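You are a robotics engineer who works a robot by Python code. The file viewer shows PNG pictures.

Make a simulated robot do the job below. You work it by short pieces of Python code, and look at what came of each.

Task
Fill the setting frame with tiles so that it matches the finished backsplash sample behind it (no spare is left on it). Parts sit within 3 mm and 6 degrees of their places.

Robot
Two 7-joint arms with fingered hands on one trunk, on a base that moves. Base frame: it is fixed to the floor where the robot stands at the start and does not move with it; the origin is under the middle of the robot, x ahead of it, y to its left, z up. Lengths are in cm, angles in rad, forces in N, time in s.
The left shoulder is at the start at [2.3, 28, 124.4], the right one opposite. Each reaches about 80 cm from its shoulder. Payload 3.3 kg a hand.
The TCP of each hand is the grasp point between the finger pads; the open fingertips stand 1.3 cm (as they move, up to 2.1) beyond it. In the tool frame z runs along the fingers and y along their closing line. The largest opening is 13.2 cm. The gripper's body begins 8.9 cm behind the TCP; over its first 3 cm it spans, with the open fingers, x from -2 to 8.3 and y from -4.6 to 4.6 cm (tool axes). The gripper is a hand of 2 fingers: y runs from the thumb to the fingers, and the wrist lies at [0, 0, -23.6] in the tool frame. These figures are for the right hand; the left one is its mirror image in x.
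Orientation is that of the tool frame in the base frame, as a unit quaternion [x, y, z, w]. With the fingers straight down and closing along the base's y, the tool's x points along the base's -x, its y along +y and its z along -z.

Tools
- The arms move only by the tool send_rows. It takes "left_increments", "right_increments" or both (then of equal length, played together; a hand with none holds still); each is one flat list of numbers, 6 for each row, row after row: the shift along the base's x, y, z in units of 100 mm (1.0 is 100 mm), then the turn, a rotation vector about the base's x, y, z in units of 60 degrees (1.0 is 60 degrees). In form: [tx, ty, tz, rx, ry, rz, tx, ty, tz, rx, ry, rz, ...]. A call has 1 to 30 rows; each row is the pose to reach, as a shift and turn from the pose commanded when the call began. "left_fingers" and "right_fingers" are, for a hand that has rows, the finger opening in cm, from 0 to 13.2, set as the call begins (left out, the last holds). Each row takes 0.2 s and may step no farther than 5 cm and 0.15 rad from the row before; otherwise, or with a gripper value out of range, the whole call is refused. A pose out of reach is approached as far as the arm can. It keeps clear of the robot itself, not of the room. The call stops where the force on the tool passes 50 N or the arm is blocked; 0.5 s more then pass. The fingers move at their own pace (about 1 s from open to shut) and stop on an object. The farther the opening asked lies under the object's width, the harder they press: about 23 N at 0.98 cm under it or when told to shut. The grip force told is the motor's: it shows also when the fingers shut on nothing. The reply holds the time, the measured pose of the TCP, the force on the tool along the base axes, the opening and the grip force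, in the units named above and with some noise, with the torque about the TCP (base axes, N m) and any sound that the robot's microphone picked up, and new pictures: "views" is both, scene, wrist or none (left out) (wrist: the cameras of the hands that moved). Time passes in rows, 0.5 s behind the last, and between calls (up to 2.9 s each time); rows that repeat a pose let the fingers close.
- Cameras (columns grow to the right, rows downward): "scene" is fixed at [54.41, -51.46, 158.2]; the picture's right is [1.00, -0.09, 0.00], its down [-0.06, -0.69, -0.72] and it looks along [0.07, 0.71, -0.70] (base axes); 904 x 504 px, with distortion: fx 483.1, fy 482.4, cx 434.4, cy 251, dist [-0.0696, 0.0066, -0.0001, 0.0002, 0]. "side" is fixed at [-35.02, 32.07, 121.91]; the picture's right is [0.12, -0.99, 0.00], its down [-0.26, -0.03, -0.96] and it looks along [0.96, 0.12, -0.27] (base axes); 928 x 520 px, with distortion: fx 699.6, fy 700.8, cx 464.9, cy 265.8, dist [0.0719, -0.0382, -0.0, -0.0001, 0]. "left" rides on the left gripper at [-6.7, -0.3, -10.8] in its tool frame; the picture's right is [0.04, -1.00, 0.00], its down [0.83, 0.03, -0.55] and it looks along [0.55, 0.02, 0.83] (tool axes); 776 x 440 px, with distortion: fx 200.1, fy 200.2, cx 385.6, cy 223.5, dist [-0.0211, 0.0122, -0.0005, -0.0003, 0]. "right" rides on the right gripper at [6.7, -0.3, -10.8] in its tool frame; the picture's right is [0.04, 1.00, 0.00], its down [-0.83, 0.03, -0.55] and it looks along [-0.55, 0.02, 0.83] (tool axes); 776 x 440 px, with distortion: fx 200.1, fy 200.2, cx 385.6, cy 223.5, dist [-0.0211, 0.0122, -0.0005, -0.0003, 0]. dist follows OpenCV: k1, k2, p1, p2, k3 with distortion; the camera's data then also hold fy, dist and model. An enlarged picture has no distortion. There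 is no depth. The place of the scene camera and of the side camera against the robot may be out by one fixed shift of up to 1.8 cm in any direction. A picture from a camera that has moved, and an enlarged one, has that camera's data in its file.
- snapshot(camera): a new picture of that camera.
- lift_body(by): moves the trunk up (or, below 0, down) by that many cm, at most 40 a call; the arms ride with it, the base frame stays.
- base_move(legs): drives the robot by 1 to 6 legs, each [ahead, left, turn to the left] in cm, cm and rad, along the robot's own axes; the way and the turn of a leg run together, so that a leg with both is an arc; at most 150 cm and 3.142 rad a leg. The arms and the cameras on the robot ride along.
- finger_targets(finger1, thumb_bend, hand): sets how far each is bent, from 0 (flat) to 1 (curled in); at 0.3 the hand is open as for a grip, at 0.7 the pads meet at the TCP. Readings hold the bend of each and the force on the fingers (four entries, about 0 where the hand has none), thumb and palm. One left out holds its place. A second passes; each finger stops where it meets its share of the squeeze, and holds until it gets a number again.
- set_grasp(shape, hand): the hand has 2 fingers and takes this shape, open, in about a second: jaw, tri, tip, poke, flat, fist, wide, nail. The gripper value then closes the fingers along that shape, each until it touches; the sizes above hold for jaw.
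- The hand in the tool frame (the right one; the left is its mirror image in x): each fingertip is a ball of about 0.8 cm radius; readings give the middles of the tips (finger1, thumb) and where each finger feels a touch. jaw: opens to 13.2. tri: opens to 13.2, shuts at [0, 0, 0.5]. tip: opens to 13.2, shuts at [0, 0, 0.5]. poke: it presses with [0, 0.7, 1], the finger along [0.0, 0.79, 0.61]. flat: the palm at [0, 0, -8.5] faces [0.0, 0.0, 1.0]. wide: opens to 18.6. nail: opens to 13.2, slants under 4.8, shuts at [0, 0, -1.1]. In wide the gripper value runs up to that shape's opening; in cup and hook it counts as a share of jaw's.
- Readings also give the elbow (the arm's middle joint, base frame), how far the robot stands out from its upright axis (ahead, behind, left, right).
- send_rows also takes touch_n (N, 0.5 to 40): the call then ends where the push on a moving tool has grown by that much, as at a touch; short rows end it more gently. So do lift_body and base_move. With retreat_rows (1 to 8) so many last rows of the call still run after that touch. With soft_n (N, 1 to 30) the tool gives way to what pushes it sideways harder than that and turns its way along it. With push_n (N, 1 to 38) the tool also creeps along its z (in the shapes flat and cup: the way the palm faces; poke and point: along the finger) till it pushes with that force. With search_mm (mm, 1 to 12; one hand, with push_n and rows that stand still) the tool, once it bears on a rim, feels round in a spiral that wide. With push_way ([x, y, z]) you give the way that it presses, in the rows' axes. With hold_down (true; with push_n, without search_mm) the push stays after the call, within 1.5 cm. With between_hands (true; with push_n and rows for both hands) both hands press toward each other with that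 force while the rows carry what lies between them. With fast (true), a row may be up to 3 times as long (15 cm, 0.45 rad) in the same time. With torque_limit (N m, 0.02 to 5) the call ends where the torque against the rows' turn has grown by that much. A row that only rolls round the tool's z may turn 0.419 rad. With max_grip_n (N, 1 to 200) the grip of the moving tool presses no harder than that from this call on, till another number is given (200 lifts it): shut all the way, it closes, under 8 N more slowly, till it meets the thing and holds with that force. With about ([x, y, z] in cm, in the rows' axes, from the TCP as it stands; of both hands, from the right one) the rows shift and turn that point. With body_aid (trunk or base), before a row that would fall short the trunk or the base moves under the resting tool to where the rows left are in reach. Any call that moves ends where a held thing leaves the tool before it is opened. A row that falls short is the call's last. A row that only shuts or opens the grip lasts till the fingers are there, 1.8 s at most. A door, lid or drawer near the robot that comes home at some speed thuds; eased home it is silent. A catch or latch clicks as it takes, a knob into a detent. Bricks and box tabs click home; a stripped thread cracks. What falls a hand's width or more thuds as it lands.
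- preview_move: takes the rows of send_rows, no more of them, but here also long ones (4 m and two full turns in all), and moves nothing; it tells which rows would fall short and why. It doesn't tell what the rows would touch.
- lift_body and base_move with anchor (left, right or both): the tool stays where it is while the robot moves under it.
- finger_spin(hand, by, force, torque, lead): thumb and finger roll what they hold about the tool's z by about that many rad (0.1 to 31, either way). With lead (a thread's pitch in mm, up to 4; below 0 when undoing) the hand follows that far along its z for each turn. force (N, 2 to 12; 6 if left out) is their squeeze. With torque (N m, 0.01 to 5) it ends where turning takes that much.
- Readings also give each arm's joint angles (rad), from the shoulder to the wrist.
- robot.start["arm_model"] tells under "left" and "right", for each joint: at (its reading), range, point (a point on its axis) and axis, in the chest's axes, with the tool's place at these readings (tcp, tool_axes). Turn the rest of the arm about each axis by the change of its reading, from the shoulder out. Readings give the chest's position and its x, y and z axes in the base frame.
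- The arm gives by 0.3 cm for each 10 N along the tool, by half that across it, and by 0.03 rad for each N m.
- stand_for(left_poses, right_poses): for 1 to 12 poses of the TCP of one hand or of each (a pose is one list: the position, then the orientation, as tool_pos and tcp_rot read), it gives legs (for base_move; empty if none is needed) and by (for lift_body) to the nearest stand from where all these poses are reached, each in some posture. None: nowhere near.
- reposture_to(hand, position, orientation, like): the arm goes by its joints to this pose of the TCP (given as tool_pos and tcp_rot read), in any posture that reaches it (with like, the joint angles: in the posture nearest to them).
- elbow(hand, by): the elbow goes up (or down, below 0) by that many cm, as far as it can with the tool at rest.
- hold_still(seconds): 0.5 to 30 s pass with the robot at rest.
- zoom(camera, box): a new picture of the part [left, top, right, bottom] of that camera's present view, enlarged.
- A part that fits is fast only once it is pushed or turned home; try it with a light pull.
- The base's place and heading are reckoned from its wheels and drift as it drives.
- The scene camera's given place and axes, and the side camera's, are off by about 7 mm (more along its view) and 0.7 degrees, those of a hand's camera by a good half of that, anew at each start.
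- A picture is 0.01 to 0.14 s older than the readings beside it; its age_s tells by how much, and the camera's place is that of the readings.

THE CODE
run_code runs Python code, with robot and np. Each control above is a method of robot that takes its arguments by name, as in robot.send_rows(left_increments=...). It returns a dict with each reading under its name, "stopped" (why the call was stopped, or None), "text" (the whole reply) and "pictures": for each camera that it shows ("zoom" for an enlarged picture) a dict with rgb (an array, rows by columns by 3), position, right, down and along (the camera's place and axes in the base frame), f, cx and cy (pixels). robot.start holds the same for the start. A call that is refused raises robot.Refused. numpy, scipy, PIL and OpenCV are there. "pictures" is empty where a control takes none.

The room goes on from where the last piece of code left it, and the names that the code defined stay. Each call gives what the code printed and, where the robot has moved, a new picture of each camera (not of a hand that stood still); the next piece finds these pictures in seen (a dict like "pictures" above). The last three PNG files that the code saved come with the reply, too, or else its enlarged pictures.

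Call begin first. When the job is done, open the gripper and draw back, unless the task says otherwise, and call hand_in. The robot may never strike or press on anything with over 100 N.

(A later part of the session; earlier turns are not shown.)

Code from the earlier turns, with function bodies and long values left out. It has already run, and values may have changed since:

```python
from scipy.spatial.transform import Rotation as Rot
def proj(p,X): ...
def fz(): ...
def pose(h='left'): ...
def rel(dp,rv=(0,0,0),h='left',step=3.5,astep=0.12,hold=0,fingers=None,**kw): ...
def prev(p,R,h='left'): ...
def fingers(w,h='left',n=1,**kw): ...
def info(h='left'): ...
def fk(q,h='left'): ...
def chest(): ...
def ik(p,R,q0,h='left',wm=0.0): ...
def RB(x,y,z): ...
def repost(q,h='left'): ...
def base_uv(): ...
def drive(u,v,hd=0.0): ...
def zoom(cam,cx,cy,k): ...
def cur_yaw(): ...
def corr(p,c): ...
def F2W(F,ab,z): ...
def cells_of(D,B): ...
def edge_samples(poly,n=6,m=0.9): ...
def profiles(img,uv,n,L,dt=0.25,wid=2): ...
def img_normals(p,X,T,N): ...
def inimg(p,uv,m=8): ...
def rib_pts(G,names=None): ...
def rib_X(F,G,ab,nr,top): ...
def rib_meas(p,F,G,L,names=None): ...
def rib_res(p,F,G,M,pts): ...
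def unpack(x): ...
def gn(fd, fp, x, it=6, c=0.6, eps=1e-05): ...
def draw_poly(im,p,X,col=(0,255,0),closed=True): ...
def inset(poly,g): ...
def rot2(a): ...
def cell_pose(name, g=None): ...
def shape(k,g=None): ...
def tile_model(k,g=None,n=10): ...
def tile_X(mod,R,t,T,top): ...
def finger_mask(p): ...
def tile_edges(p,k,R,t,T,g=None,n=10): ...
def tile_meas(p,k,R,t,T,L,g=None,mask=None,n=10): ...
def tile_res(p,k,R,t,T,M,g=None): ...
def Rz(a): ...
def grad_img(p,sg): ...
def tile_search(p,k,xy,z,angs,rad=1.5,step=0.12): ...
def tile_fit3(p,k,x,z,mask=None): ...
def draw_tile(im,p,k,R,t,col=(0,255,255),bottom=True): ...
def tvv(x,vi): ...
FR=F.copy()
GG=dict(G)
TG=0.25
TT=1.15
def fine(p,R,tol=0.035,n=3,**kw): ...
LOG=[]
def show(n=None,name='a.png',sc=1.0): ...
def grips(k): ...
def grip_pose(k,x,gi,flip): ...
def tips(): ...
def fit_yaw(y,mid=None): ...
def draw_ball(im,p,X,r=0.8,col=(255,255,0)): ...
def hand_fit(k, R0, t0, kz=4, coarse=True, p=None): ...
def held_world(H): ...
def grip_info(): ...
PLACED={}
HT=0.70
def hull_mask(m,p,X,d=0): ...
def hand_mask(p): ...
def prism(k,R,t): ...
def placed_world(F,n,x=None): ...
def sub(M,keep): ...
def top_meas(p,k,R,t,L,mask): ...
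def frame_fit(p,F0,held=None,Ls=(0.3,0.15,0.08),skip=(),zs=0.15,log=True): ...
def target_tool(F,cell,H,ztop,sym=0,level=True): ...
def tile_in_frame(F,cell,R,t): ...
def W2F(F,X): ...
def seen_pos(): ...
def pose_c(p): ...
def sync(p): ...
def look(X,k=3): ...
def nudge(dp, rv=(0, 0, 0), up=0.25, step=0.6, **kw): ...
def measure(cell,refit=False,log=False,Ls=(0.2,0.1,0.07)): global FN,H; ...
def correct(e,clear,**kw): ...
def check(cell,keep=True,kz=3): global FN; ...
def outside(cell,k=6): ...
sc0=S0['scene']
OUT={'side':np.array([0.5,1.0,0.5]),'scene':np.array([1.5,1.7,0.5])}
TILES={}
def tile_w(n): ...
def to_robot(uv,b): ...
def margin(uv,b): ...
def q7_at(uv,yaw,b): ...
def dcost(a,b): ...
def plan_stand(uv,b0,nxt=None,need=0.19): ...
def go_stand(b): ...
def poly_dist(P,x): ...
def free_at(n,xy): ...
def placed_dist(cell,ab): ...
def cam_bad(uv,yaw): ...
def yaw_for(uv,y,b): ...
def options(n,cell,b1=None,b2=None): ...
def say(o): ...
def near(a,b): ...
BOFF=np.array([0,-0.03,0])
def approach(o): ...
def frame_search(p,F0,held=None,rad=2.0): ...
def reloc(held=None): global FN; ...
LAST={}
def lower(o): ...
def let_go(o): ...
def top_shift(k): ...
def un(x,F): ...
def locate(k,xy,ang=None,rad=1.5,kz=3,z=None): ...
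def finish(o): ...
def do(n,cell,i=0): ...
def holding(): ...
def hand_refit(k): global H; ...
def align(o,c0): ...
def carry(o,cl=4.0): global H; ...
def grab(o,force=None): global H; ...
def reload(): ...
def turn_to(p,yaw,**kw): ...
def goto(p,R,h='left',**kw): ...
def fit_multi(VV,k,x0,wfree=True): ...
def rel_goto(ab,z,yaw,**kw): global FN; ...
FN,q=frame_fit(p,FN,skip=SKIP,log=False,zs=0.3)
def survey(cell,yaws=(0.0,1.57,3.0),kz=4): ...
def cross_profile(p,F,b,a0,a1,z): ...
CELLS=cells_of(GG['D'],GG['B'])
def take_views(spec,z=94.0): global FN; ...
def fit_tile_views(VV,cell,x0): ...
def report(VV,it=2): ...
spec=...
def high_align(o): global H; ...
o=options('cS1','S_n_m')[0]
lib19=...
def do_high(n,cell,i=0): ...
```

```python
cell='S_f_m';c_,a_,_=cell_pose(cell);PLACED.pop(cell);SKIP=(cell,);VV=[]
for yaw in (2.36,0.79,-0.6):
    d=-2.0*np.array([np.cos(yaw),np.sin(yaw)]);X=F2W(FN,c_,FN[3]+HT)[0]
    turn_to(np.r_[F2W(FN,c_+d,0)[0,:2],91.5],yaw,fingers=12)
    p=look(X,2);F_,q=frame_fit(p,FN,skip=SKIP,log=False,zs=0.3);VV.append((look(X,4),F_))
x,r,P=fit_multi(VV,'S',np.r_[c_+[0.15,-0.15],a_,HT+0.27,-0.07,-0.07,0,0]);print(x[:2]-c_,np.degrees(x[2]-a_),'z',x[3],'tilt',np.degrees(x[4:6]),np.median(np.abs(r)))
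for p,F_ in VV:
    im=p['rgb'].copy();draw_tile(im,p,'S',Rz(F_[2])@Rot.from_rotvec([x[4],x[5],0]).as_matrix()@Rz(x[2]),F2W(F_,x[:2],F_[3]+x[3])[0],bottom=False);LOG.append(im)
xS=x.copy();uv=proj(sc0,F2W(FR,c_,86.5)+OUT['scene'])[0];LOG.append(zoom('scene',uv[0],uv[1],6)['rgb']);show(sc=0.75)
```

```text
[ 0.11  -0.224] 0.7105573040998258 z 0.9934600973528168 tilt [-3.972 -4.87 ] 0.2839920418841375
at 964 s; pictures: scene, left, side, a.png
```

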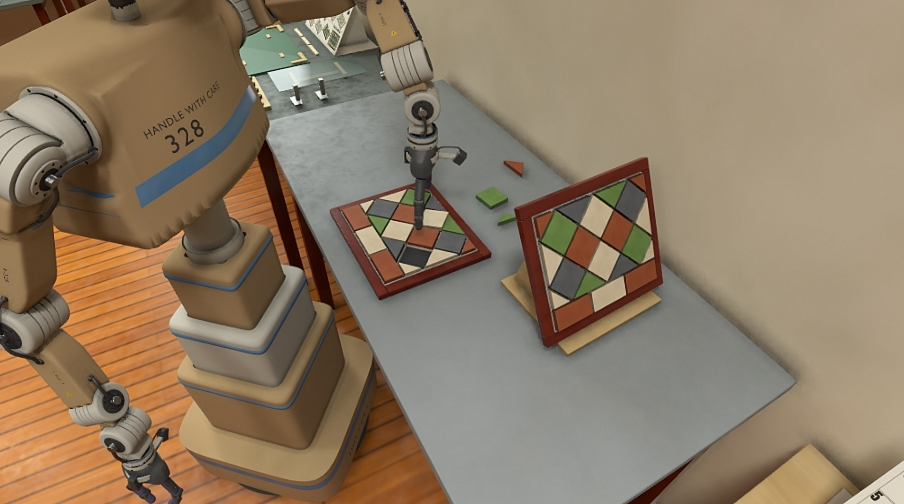

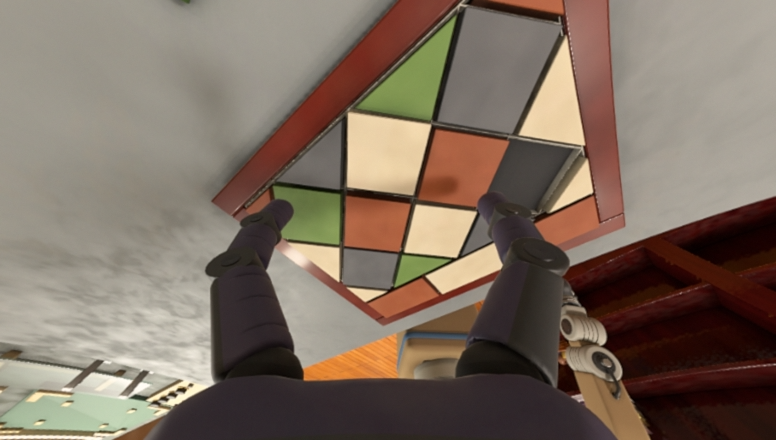

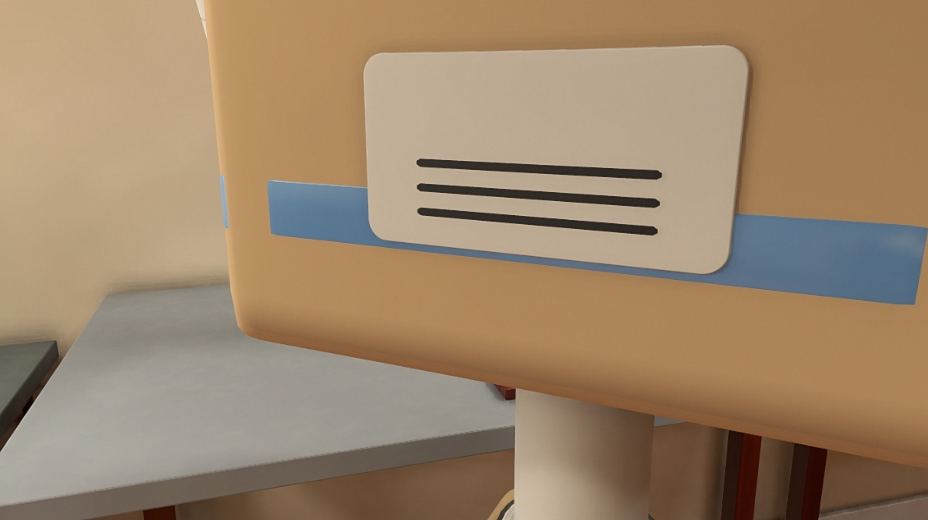

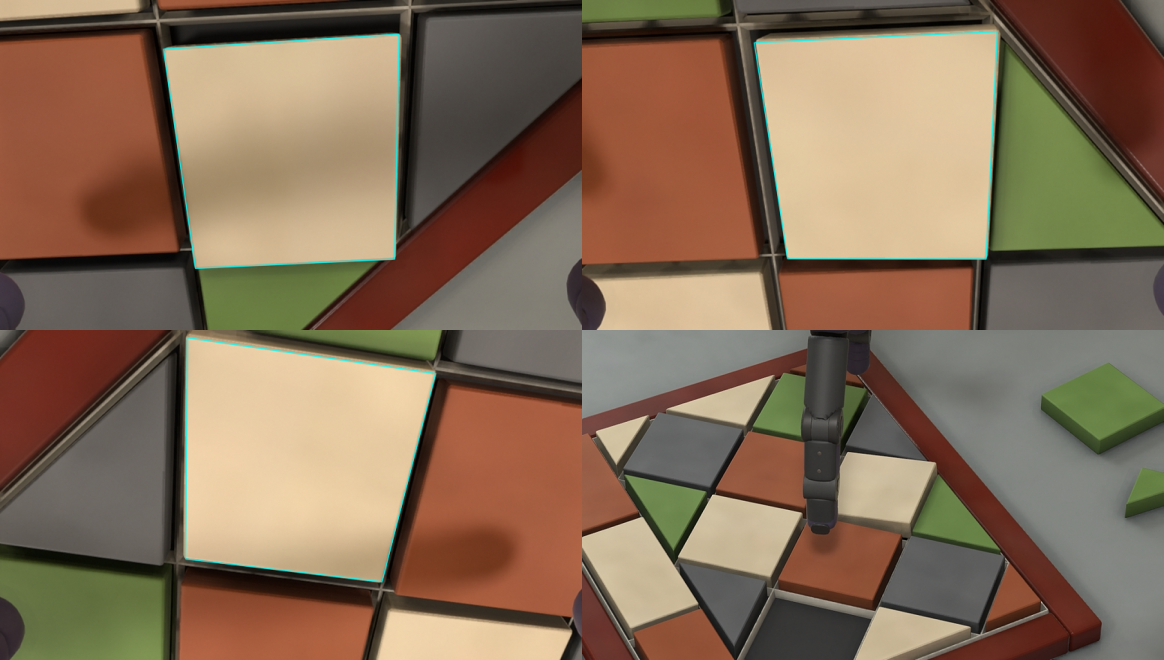

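```python
import inspect
import re
src=''.join(open(f'lib{i}.py').read() for i in range(1,20))
def last_def(name):
    ms=list(re.finditer(r'^def '+name+r'\(.*?(?=^\S|\Z)',src,re.S|re.M))
    out=None
    for m in re.finditer(r'^def '+name+r'\(',src,re.M):
        rest=src[m.start():]
        lines=rest.split('\n');o=[lines[0]]
        for l in lines[1:]:
            if l and not l.startswith((' ','\t')): break
            o.append(l)
        out='\n'.join(o).rstrip()
    return out
for n in ['rel','nudge','rel_goto','survey','look','frame_fit','fingers','pose','info','grip_info','cell_pose','F2W','W2F','Rdown','cur_yaw','outside','show']:
    print(last_def(n) or ('?? '+n));print()
```

```text
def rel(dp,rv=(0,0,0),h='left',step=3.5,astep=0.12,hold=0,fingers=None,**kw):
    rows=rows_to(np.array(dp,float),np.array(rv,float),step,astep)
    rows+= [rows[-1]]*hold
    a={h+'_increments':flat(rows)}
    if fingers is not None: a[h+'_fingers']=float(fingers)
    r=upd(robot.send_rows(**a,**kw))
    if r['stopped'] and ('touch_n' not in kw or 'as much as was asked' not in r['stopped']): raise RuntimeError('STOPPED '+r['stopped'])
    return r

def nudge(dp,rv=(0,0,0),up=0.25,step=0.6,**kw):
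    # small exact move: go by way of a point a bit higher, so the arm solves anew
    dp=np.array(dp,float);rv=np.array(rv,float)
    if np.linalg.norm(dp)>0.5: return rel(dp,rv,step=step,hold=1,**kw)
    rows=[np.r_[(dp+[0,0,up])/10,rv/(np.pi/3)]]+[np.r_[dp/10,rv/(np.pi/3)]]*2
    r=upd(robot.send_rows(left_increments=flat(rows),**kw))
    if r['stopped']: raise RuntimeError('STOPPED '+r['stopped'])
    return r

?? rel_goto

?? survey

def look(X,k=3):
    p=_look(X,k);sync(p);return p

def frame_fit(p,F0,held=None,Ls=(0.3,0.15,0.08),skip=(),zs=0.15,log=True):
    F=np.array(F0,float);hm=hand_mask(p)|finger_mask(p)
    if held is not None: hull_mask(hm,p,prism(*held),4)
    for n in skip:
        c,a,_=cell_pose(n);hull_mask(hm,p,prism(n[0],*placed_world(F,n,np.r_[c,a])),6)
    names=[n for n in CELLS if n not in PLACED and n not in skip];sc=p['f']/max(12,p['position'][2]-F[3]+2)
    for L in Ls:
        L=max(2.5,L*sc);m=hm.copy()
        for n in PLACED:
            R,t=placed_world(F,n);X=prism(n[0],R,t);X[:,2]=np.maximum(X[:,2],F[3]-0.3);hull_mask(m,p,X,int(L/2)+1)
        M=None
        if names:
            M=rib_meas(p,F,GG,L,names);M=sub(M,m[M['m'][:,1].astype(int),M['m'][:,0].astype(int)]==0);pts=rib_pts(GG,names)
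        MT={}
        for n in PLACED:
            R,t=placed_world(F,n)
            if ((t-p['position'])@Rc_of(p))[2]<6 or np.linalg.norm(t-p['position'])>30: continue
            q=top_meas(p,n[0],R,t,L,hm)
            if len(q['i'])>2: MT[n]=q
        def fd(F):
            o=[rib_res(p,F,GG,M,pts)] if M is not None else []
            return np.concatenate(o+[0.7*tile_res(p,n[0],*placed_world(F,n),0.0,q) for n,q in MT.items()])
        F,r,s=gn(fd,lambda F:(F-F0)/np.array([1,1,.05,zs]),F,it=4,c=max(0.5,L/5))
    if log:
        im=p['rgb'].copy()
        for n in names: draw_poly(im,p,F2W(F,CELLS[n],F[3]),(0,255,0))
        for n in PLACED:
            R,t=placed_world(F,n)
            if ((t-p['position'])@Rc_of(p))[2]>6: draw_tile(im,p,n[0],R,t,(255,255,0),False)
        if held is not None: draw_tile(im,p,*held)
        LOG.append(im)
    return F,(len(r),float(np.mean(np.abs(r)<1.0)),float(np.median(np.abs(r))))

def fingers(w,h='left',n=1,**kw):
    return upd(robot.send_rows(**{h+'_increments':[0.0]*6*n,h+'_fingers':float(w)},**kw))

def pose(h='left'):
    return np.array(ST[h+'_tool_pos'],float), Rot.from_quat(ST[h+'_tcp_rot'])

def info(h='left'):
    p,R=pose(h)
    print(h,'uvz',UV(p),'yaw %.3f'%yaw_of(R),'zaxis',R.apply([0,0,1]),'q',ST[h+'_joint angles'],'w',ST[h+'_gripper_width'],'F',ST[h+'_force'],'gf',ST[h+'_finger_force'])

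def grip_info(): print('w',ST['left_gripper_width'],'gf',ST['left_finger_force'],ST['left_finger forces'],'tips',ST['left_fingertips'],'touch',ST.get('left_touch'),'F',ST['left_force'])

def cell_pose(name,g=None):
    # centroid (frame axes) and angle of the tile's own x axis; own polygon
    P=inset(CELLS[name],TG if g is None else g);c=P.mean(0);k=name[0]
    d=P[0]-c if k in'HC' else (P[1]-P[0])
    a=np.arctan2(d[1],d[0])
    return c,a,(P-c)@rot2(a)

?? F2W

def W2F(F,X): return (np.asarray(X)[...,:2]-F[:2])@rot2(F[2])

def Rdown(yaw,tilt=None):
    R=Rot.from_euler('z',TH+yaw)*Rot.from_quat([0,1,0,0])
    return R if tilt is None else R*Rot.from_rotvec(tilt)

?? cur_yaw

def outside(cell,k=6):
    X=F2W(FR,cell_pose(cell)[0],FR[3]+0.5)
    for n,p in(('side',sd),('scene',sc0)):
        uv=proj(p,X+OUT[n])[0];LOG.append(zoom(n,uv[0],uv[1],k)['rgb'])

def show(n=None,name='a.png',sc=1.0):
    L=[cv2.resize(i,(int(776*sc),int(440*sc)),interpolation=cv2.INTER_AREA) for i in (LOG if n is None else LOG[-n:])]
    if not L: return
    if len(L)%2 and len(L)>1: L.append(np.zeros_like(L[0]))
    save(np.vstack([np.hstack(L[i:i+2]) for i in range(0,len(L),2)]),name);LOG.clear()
at 964 s; pictures: none, as the robot has not moved
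```

```python
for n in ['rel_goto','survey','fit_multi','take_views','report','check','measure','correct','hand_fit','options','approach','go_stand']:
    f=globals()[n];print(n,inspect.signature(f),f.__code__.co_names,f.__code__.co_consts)
for n in ['check','measure','correct','hand_fit','approach']:
    print(last_def(n));print()
print(xS,SKIP,FN,list(PLACED),TILES)
info();grip_info()
LOG.clear()
c,a,poly=cell_pose('S_f_m');print(c,a,CELLS['S_f_m'])
p=look(F2W(FN,c,FN[3]+0.7)[0],3);LOG.append(p['rgb']);outside('S_f_m');show()
```

```text
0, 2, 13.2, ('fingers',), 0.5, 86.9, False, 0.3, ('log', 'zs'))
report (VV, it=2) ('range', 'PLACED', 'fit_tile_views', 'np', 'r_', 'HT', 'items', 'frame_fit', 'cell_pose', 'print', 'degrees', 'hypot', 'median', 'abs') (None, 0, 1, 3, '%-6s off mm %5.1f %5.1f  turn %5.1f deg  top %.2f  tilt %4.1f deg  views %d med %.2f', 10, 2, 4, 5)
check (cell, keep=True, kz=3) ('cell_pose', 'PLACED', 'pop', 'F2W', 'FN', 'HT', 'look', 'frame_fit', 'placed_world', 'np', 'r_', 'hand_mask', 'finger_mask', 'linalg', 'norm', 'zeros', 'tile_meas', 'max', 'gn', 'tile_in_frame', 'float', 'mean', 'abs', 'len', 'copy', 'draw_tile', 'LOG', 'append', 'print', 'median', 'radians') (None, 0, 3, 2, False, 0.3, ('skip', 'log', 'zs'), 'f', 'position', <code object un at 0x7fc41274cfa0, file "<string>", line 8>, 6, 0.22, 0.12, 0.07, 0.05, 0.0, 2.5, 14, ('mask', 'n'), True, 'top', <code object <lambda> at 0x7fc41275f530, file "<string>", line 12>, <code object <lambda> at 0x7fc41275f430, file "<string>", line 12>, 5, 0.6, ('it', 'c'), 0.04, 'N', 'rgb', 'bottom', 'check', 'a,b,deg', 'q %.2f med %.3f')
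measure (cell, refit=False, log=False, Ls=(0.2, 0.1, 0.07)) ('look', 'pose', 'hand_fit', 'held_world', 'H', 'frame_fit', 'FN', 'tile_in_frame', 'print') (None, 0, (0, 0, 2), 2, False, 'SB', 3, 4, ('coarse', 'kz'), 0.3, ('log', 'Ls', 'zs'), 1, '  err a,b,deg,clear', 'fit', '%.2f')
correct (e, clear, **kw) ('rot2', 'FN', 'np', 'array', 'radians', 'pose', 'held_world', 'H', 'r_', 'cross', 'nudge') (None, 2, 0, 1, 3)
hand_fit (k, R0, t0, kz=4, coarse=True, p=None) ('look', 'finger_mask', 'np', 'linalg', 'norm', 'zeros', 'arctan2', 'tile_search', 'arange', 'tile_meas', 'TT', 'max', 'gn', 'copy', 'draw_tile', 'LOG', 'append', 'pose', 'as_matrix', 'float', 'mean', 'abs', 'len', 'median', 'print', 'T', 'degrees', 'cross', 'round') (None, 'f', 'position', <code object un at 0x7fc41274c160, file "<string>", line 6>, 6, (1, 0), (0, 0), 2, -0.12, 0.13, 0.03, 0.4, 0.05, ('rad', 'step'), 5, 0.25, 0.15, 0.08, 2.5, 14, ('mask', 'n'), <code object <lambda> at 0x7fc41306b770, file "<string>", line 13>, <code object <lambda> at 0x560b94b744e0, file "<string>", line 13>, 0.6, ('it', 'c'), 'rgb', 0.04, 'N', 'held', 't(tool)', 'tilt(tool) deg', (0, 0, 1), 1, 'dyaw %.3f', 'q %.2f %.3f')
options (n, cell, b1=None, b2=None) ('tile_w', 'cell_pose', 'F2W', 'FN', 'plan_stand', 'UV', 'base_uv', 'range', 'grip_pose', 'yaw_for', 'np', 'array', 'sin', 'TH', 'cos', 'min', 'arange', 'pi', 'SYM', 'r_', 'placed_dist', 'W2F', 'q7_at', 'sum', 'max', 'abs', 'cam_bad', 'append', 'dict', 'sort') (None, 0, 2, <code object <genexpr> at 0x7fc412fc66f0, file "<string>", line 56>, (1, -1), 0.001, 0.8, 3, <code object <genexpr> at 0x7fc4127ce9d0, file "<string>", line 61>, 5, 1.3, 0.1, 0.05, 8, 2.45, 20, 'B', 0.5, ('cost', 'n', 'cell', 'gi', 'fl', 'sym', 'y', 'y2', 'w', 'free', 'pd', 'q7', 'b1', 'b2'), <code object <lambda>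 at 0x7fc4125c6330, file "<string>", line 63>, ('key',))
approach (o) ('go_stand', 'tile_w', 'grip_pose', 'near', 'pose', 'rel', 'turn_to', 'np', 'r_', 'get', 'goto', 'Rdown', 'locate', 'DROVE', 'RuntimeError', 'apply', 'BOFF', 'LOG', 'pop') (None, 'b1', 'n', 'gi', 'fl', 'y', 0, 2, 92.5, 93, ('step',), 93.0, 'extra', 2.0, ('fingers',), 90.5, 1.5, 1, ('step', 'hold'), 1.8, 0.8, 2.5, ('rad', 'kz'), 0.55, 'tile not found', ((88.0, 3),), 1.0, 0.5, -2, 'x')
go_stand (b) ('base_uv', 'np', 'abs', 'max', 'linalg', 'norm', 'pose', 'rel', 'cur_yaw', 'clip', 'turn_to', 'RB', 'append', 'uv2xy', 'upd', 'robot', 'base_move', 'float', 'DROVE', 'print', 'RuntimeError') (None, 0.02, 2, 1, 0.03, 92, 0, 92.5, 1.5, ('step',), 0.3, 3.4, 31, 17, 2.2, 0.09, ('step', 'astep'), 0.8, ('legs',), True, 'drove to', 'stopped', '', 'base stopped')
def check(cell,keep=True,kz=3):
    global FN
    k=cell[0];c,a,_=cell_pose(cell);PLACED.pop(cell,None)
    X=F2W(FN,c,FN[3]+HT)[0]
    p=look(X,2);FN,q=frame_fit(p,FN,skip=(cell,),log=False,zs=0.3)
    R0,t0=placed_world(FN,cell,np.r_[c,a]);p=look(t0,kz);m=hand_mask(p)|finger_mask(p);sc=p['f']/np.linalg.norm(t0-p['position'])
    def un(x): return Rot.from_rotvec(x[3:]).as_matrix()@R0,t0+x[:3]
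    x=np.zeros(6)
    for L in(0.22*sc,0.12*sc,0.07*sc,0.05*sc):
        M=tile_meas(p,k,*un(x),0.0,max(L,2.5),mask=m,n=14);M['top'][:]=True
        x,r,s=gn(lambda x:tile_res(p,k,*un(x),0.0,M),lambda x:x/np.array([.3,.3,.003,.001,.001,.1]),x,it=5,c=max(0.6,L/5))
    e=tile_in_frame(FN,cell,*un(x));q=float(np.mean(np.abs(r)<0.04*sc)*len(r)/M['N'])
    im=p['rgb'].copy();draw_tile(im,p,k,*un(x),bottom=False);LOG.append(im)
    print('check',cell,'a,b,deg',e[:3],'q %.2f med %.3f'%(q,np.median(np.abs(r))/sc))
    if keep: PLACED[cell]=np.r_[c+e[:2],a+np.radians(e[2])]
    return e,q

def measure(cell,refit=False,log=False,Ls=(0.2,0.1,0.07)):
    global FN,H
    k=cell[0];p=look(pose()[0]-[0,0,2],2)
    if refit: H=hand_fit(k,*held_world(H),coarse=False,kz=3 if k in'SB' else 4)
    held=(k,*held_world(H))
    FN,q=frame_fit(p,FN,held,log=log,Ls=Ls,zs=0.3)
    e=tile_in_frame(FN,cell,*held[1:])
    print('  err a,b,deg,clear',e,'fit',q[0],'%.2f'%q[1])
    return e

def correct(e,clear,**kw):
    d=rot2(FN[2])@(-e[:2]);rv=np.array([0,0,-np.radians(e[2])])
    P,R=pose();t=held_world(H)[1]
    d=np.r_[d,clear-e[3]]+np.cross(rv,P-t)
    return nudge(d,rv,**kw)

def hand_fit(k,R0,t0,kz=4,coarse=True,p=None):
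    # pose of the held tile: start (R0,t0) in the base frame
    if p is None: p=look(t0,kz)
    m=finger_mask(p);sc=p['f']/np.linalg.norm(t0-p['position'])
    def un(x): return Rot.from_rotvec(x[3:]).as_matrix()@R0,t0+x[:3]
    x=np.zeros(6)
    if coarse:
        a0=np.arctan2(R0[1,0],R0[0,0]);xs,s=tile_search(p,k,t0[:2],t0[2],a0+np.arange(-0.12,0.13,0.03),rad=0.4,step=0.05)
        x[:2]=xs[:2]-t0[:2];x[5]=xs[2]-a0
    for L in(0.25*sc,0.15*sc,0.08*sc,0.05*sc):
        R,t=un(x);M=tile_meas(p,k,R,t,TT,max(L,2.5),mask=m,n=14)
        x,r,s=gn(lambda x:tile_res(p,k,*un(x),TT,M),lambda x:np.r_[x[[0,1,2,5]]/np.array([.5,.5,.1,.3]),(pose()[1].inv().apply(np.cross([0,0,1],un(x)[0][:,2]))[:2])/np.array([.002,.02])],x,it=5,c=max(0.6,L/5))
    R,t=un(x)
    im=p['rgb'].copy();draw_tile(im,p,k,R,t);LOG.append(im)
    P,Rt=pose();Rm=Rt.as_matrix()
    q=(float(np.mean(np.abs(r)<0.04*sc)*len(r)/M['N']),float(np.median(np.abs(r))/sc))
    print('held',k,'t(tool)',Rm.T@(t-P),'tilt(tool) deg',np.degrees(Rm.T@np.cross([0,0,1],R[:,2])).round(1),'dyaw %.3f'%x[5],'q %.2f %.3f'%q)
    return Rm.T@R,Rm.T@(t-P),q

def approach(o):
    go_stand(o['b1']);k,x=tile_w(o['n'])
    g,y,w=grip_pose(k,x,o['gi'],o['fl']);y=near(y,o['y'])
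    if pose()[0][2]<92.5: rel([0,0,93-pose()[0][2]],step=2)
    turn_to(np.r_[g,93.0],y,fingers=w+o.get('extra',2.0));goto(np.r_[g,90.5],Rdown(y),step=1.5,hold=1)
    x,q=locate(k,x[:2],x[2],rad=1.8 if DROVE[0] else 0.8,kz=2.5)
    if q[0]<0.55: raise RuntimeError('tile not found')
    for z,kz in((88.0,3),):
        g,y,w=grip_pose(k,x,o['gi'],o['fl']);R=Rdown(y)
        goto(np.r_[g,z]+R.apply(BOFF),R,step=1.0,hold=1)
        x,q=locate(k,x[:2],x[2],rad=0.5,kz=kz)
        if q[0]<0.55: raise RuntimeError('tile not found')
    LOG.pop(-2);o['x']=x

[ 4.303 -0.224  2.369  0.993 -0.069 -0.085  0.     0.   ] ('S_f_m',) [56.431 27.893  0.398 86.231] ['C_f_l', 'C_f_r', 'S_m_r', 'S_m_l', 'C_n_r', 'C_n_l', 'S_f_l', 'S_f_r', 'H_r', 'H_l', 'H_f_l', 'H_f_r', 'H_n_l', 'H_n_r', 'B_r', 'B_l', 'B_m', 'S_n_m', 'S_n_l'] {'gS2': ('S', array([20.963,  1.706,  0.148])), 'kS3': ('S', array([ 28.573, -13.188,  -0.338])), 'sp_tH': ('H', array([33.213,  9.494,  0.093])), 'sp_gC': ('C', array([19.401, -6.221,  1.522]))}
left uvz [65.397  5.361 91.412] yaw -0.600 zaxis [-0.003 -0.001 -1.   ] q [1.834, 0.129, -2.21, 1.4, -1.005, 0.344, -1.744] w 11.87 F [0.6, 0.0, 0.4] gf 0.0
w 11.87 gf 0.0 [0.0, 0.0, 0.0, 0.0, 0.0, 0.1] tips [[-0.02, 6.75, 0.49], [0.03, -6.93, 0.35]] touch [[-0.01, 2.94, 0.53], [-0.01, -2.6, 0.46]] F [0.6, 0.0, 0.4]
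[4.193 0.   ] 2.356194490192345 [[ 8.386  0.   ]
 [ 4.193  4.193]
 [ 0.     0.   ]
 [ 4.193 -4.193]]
at 964 s; pictures: a.png
```

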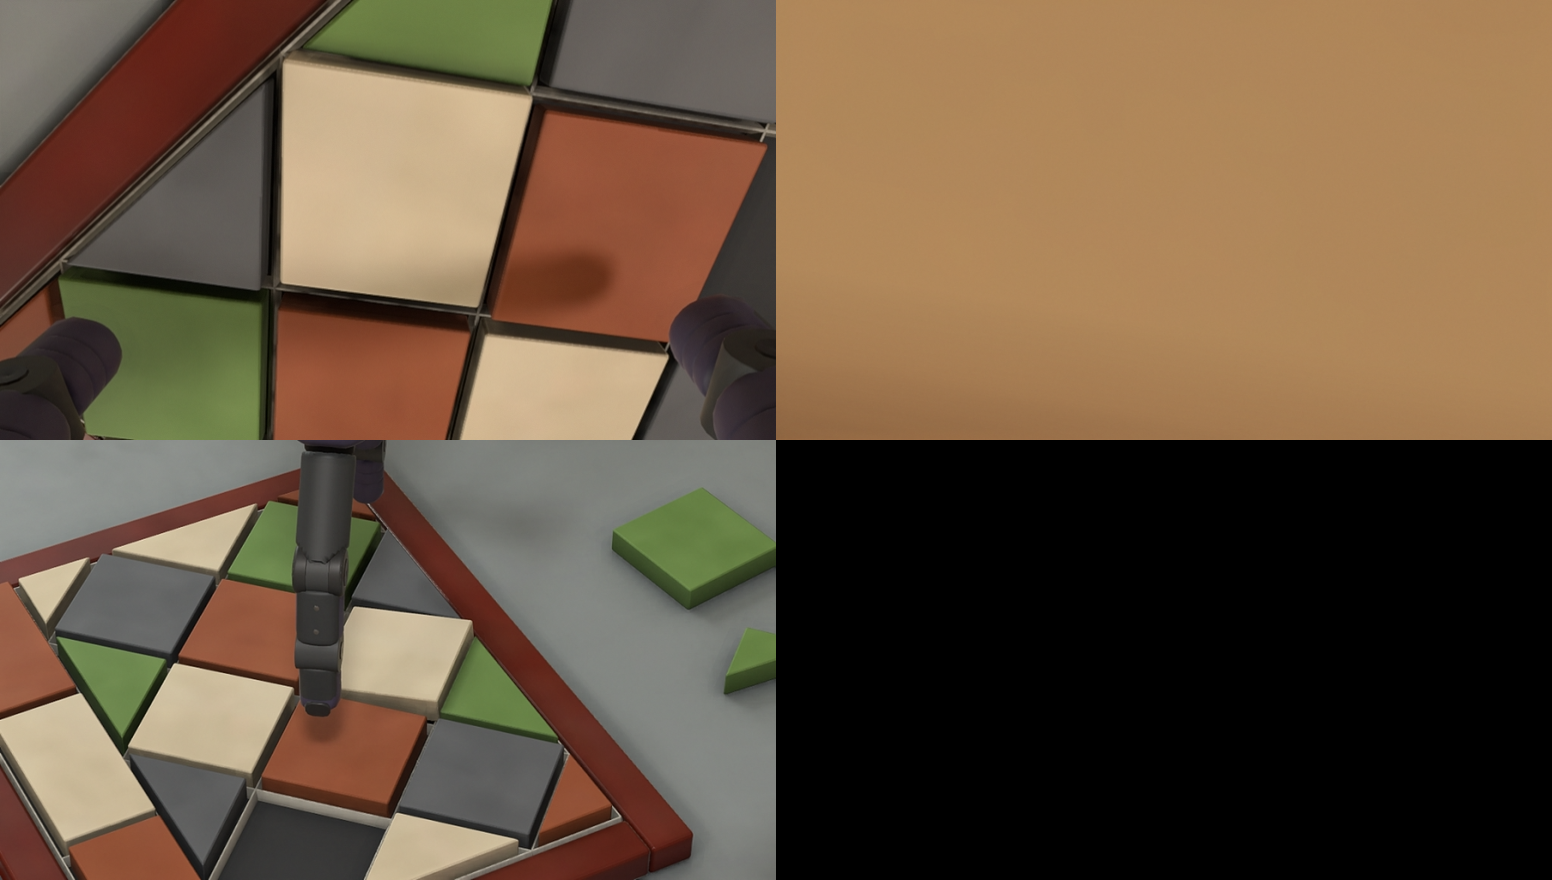

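```python
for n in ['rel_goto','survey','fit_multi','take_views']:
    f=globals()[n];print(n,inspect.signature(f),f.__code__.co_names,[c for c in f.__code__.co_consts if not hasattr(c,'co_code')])
print(TT,HT,TG,GG,BOFF,cur_yaw(),spec)
print(CELLS['H_f_r'],PLACED['H_f_r'],cell_pose('H_f_r')[:2])
```

```text
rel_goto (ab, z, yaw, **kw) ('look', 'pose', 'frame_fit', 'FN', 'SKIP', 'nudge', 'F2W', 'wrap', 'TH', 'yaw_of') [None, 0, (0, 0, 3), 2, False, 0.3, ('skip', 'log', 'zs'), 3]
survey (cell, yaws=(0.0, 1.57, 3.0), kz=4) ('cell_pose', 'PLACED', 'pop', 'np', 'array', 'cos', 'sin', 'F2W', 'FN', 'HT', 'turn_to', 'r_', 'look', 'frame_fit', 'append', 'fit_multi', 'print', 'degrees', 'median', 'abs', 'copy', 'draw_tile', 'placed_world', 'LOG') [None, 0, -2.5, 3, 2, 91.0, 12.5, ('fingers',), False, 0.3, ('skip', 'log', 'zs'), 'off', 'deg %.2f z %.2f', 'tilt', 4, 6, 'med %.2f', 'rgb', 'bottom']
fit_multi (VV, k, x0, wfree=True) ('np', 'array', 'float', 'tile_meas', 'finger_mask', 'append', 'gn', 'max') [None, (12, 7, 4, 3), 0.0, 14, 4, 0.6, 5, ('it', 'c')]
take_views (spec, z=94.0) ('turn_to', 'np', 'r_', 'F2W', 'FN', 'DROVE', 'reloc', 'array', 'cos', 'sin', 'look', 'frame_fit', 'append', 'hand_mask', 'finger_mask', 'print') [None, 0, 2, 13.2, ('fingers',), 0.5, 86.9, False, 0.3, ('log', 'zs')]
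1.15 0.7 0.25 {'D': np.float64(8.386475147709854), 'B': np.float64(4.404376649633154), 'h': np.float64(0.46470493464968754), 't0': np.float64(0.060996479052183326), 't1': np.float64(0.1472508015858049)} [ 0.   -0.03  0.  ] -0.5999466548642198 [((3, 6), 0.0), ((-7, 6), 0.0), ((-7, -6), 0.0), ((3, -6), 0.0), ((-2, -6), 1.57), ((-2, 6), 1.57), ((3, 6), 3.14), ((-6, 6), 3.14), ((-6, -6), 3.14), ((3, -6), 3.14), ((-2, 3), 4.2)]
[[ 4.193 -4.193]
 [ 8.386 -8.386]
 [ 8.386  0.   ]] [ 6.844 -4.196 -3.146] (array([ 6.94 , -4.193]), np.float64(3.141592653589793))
at 964 s; pictures: none, as the robot has not moved
```

```python
LOG.clear()
nrm=np.array([1,-1])/np.sqrt(2);cS,aS,_=cell_pose('S_f_m')
ab=cS+nrm*4.25
turn_to(F2W(FN,ab,91.5)[0],2.36,fingers=2.0)
rel_goto(ab,3.6,2.36);rel_goto(ab,3.2,2.36)
info();grip_info()
p=look(pose()[0]-[0,0,2],3);F,q=frame_fit(p,FN,skip=SKIP,zs=0.3);print(F,q)
P=pose()[0];print('ab',W2F(FN,P),'z',P[2]-FN[3])
outside('S_f_m');show()
```

```text
left uvz [70.046  1.437 89.53 ] yaw 2.363 zaxis [-0.002  0.    -1.   ] q [1.59, -0.079, -2.059, 0.632, -1.271, 0.394, 0.7] w 2.05 F [0.2, 0.4, -1.2] gf 0.1
w 2.05 gf 0.1 [0.0, 0.1, 0.0, 0.1, 0.0, 0.0] tips [[-0.03, 1.81, 0.5], [-0.03, -1.93, 0.39]] touch [[-0.01, 2.94, 0.53], [-0.01, -2.6, 0.46]] F [0.2, 0.4, -1.2]
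[56.4   27.911  0.397 86.336] (48, 0.9166666666666666, 0.42594256293539723)
ab [ 7.321 -2.89 ] z 3.270711188765617
at 972 s; pictures: scene, left, side, a.png
```

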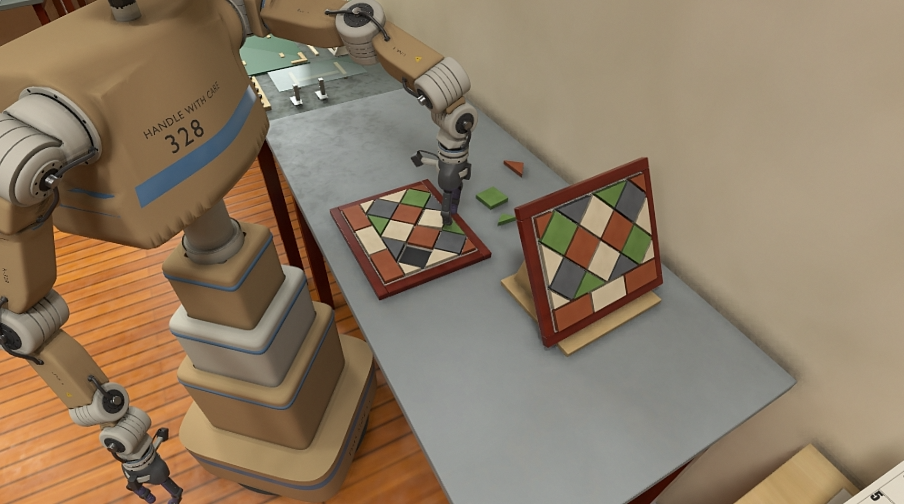

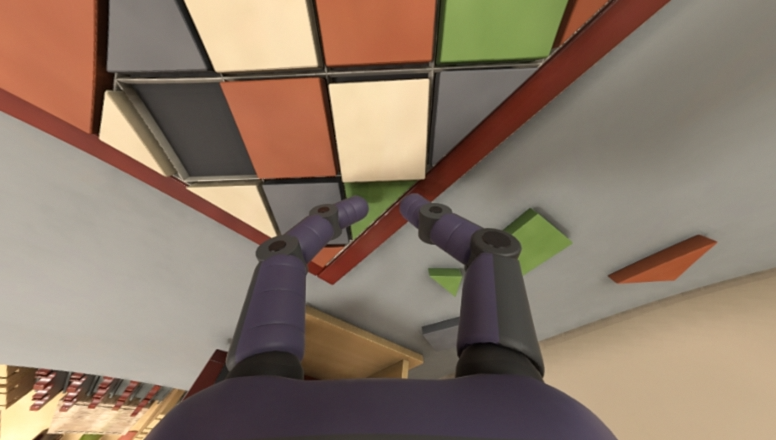

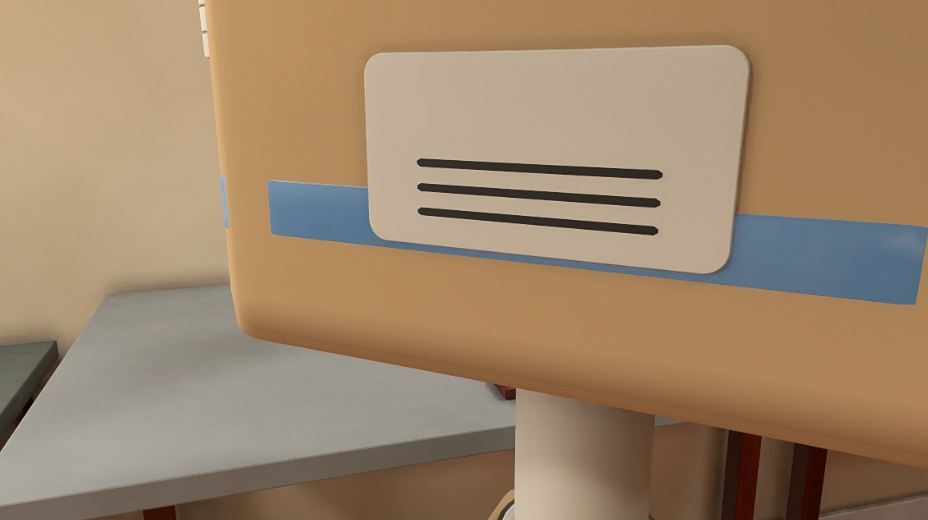

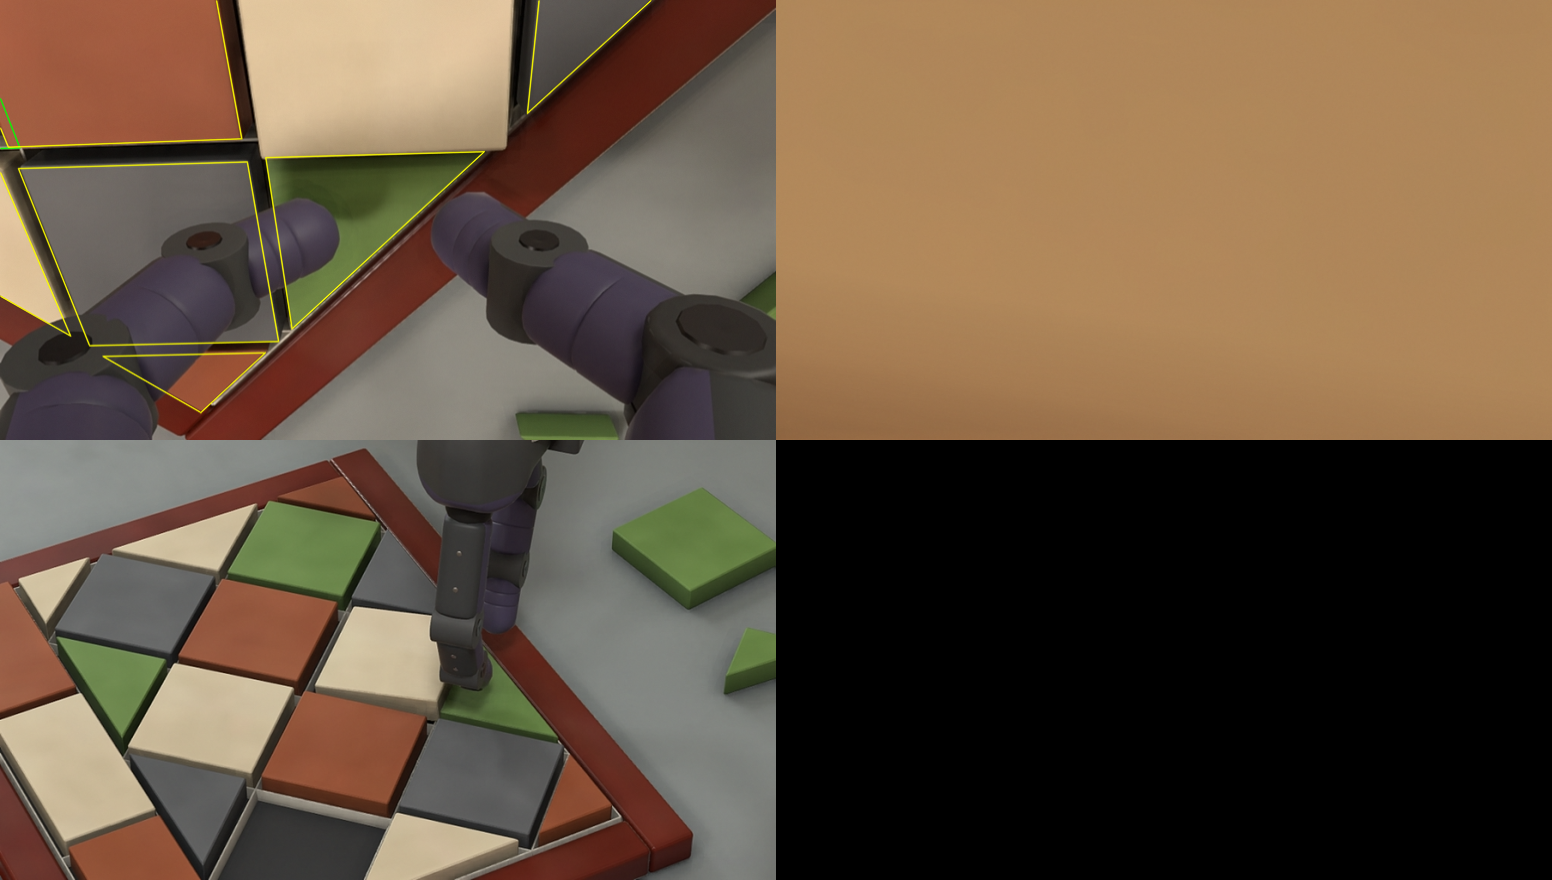

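```python
LOG.clear()
r=rel([0,0,-1.1],step=0.07,touch_n=1.5);print(r['stopped']);grip_info();P=pose()[0];print('ab',W2F(FN,P),'z',P[2]-FN[3])
nudge([0,0,0.15],up=0.1);grip_info();P=pose()[0];print('ab',W2F(FN,P),'z',P[2]-FN[3])
p=look(P-[0,0,2],2);FN,q=frame_fit(p,FN,skip=SKIP,zs=0.3,log=False);P=pose()[0];d0=(W2F(FN,P)-cS)@nrm;print('d0',d0,'z',P[2]-FN[3],q)
d=np.r_[rot2(FN[2])@(-nrm*(d0-3.25)),0]
r=rel(d,step=0.06,touch_n=3);print(r['stopped']);grip_info();P=pose()[0];print('d',(W2F(FN,P)-cS)@nrm,'z',P[2]-FN[3])
print(r['text'][-400:])
LOG.append(look(P-[0,0,2]+np.r_[rot2(FN[2])@(-nrm*2),0],3)['rgb']);outside('S_f_m');LOG.pop(-2);show()
```

```text
stopped in row 15 (left hand): the force on the tool changed by as much as was asked; the commanded pose now lies on the row's line, as far along as the tool got
w 2.13 gf 0.2 [0.0, 0.0, 0.1, 0.0, 0.1, 0.0] tips [[-0.03, 1.81, 0.5], [-0.03, -1.93, 0.39]] touch [[-0.01, 2.94, 0.53], [-0.01, -2.6, 0.46]] F [-1.6, 0.6, 0.3]
ab [ 7.304 -3.01 ] z 2.3149878942740685
w 2.13 gf 0.0 [0.0, 0.0, 0.0, 0.0, 0.1, 0.1] tips [[-0.03, 1.81, 0.5], [-0.03, -1.93, 0.39]] touch [[-0.01, 2.94, 0.53], [-0.01, -2.6, 0.46]] F [0.3, 0.3, -0.4]
ab [ 7.242 -2.875] z 2.61498789427408
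d0 4.217826361232788 z 2.6467471500544235 (76, 0.8421052631578947, 0.38344220403683754)
None
w 2.13 gf 0.1 [0.0, 0.0, 0.1, 0.1, 0.2, 0.0] tips [[-0.03, 1.81, 0.5], [-0.03, -1.93, 0.39]] touch [[-0.01, 2.94, 0.53], [-0.01, -2.6, 0.46]] F [-0.3, -0.5, 0.4]
d 3.131704972702829 z 2.6964906388091094
61, 0.246, 0.0, 0.916, -0.003, -0.452, -0.01]
right_elbow: [-7.28, -1.65, 99.11]
left joints allow a turn about the tool's z of: [4.189, -2.443]
trunk travel left (down, up): [-53.4, 22.7]
robot x, y, heading: [11.52, 29.18, -0.317]
stands out: [54.2, 29.7, 33.9, 46.2]
chest position: [12.12, 28.82, 125.1]
chest axes: [[0.9493, -0.3139, -0.0153], [0.3139, 0.9495, 0.001], [0.0142, -0.0058, 0.9999]]
at 980 s; pictures: scene, left, side, a.png
```

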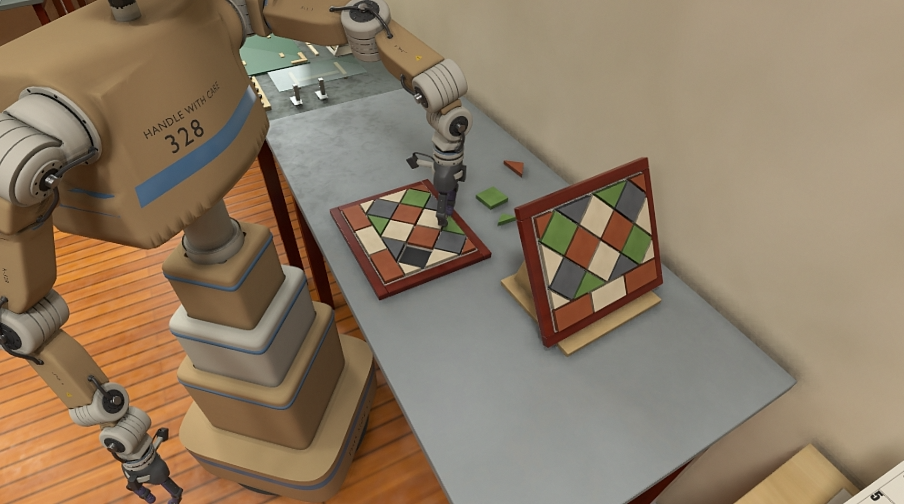

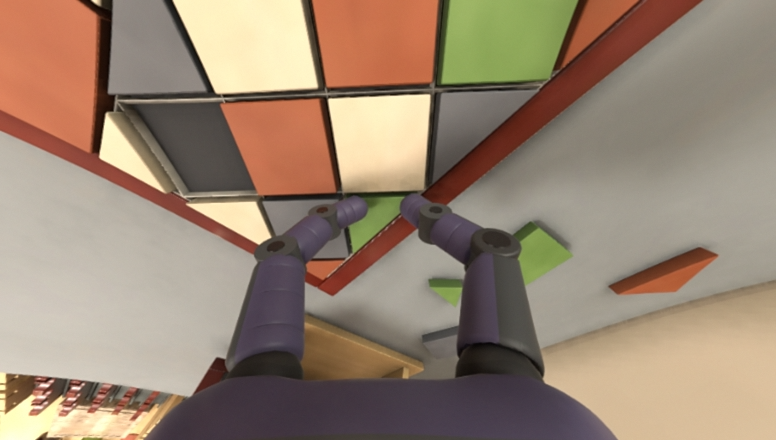

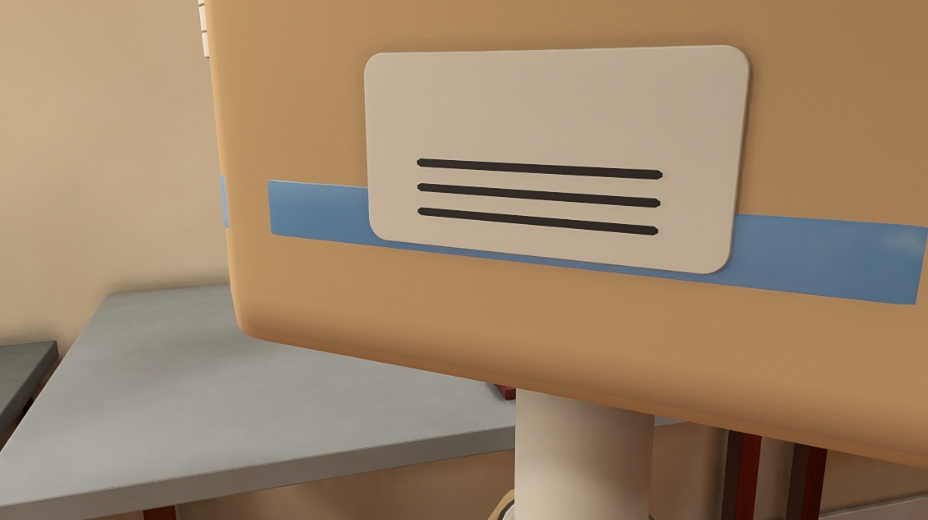

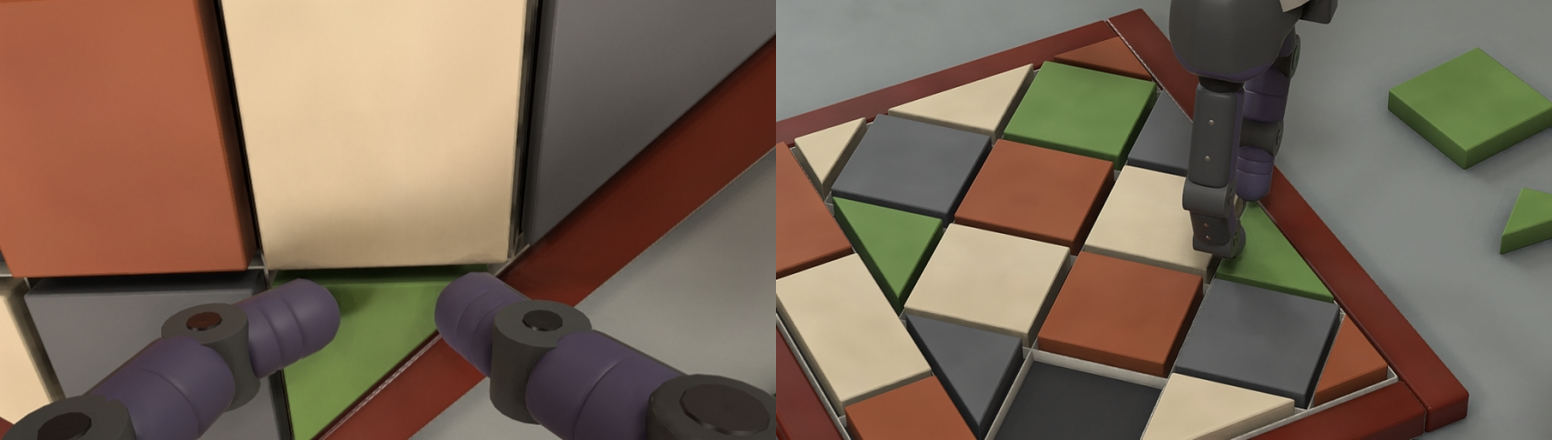

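```python
LOG.clear()
rel([0,0,4],step=1.0)
xS=survey('S_f_m',yaws=(2.36,0.79,-0.6));print(xS)
print(list(PLACED),PLACED.get('S_f_m'))
outside('S_f_m');LOG.pop(-2);show()
```

```text
S_f_m off [-0.073 -0.044] deg 0.30 z 0.74 tilt [-0.15  -0.837] [-5.43 -5.43] med 0.34
[ 4.12  -0.044  2.361  0.736 -0.003 -0.015  0.     0.   ]
['C_f_l', 'C_f_r', 'S_m_r', 'S_m_l', 'C_n_r', 'C_n_l', 'S_f_l', 'S_f_r', 'H_r', 'H_l', 'H_f_l', 'H_f_r', 'H_n_l', 'H_n_r', 'B_r', 'B_l', 'B_m', 'S_n_m', 'S_n_l', 'S_f_m'] [ 4.12  -0.044  2.361]
at 989 s; pictures: scene, left, side, a.png
```

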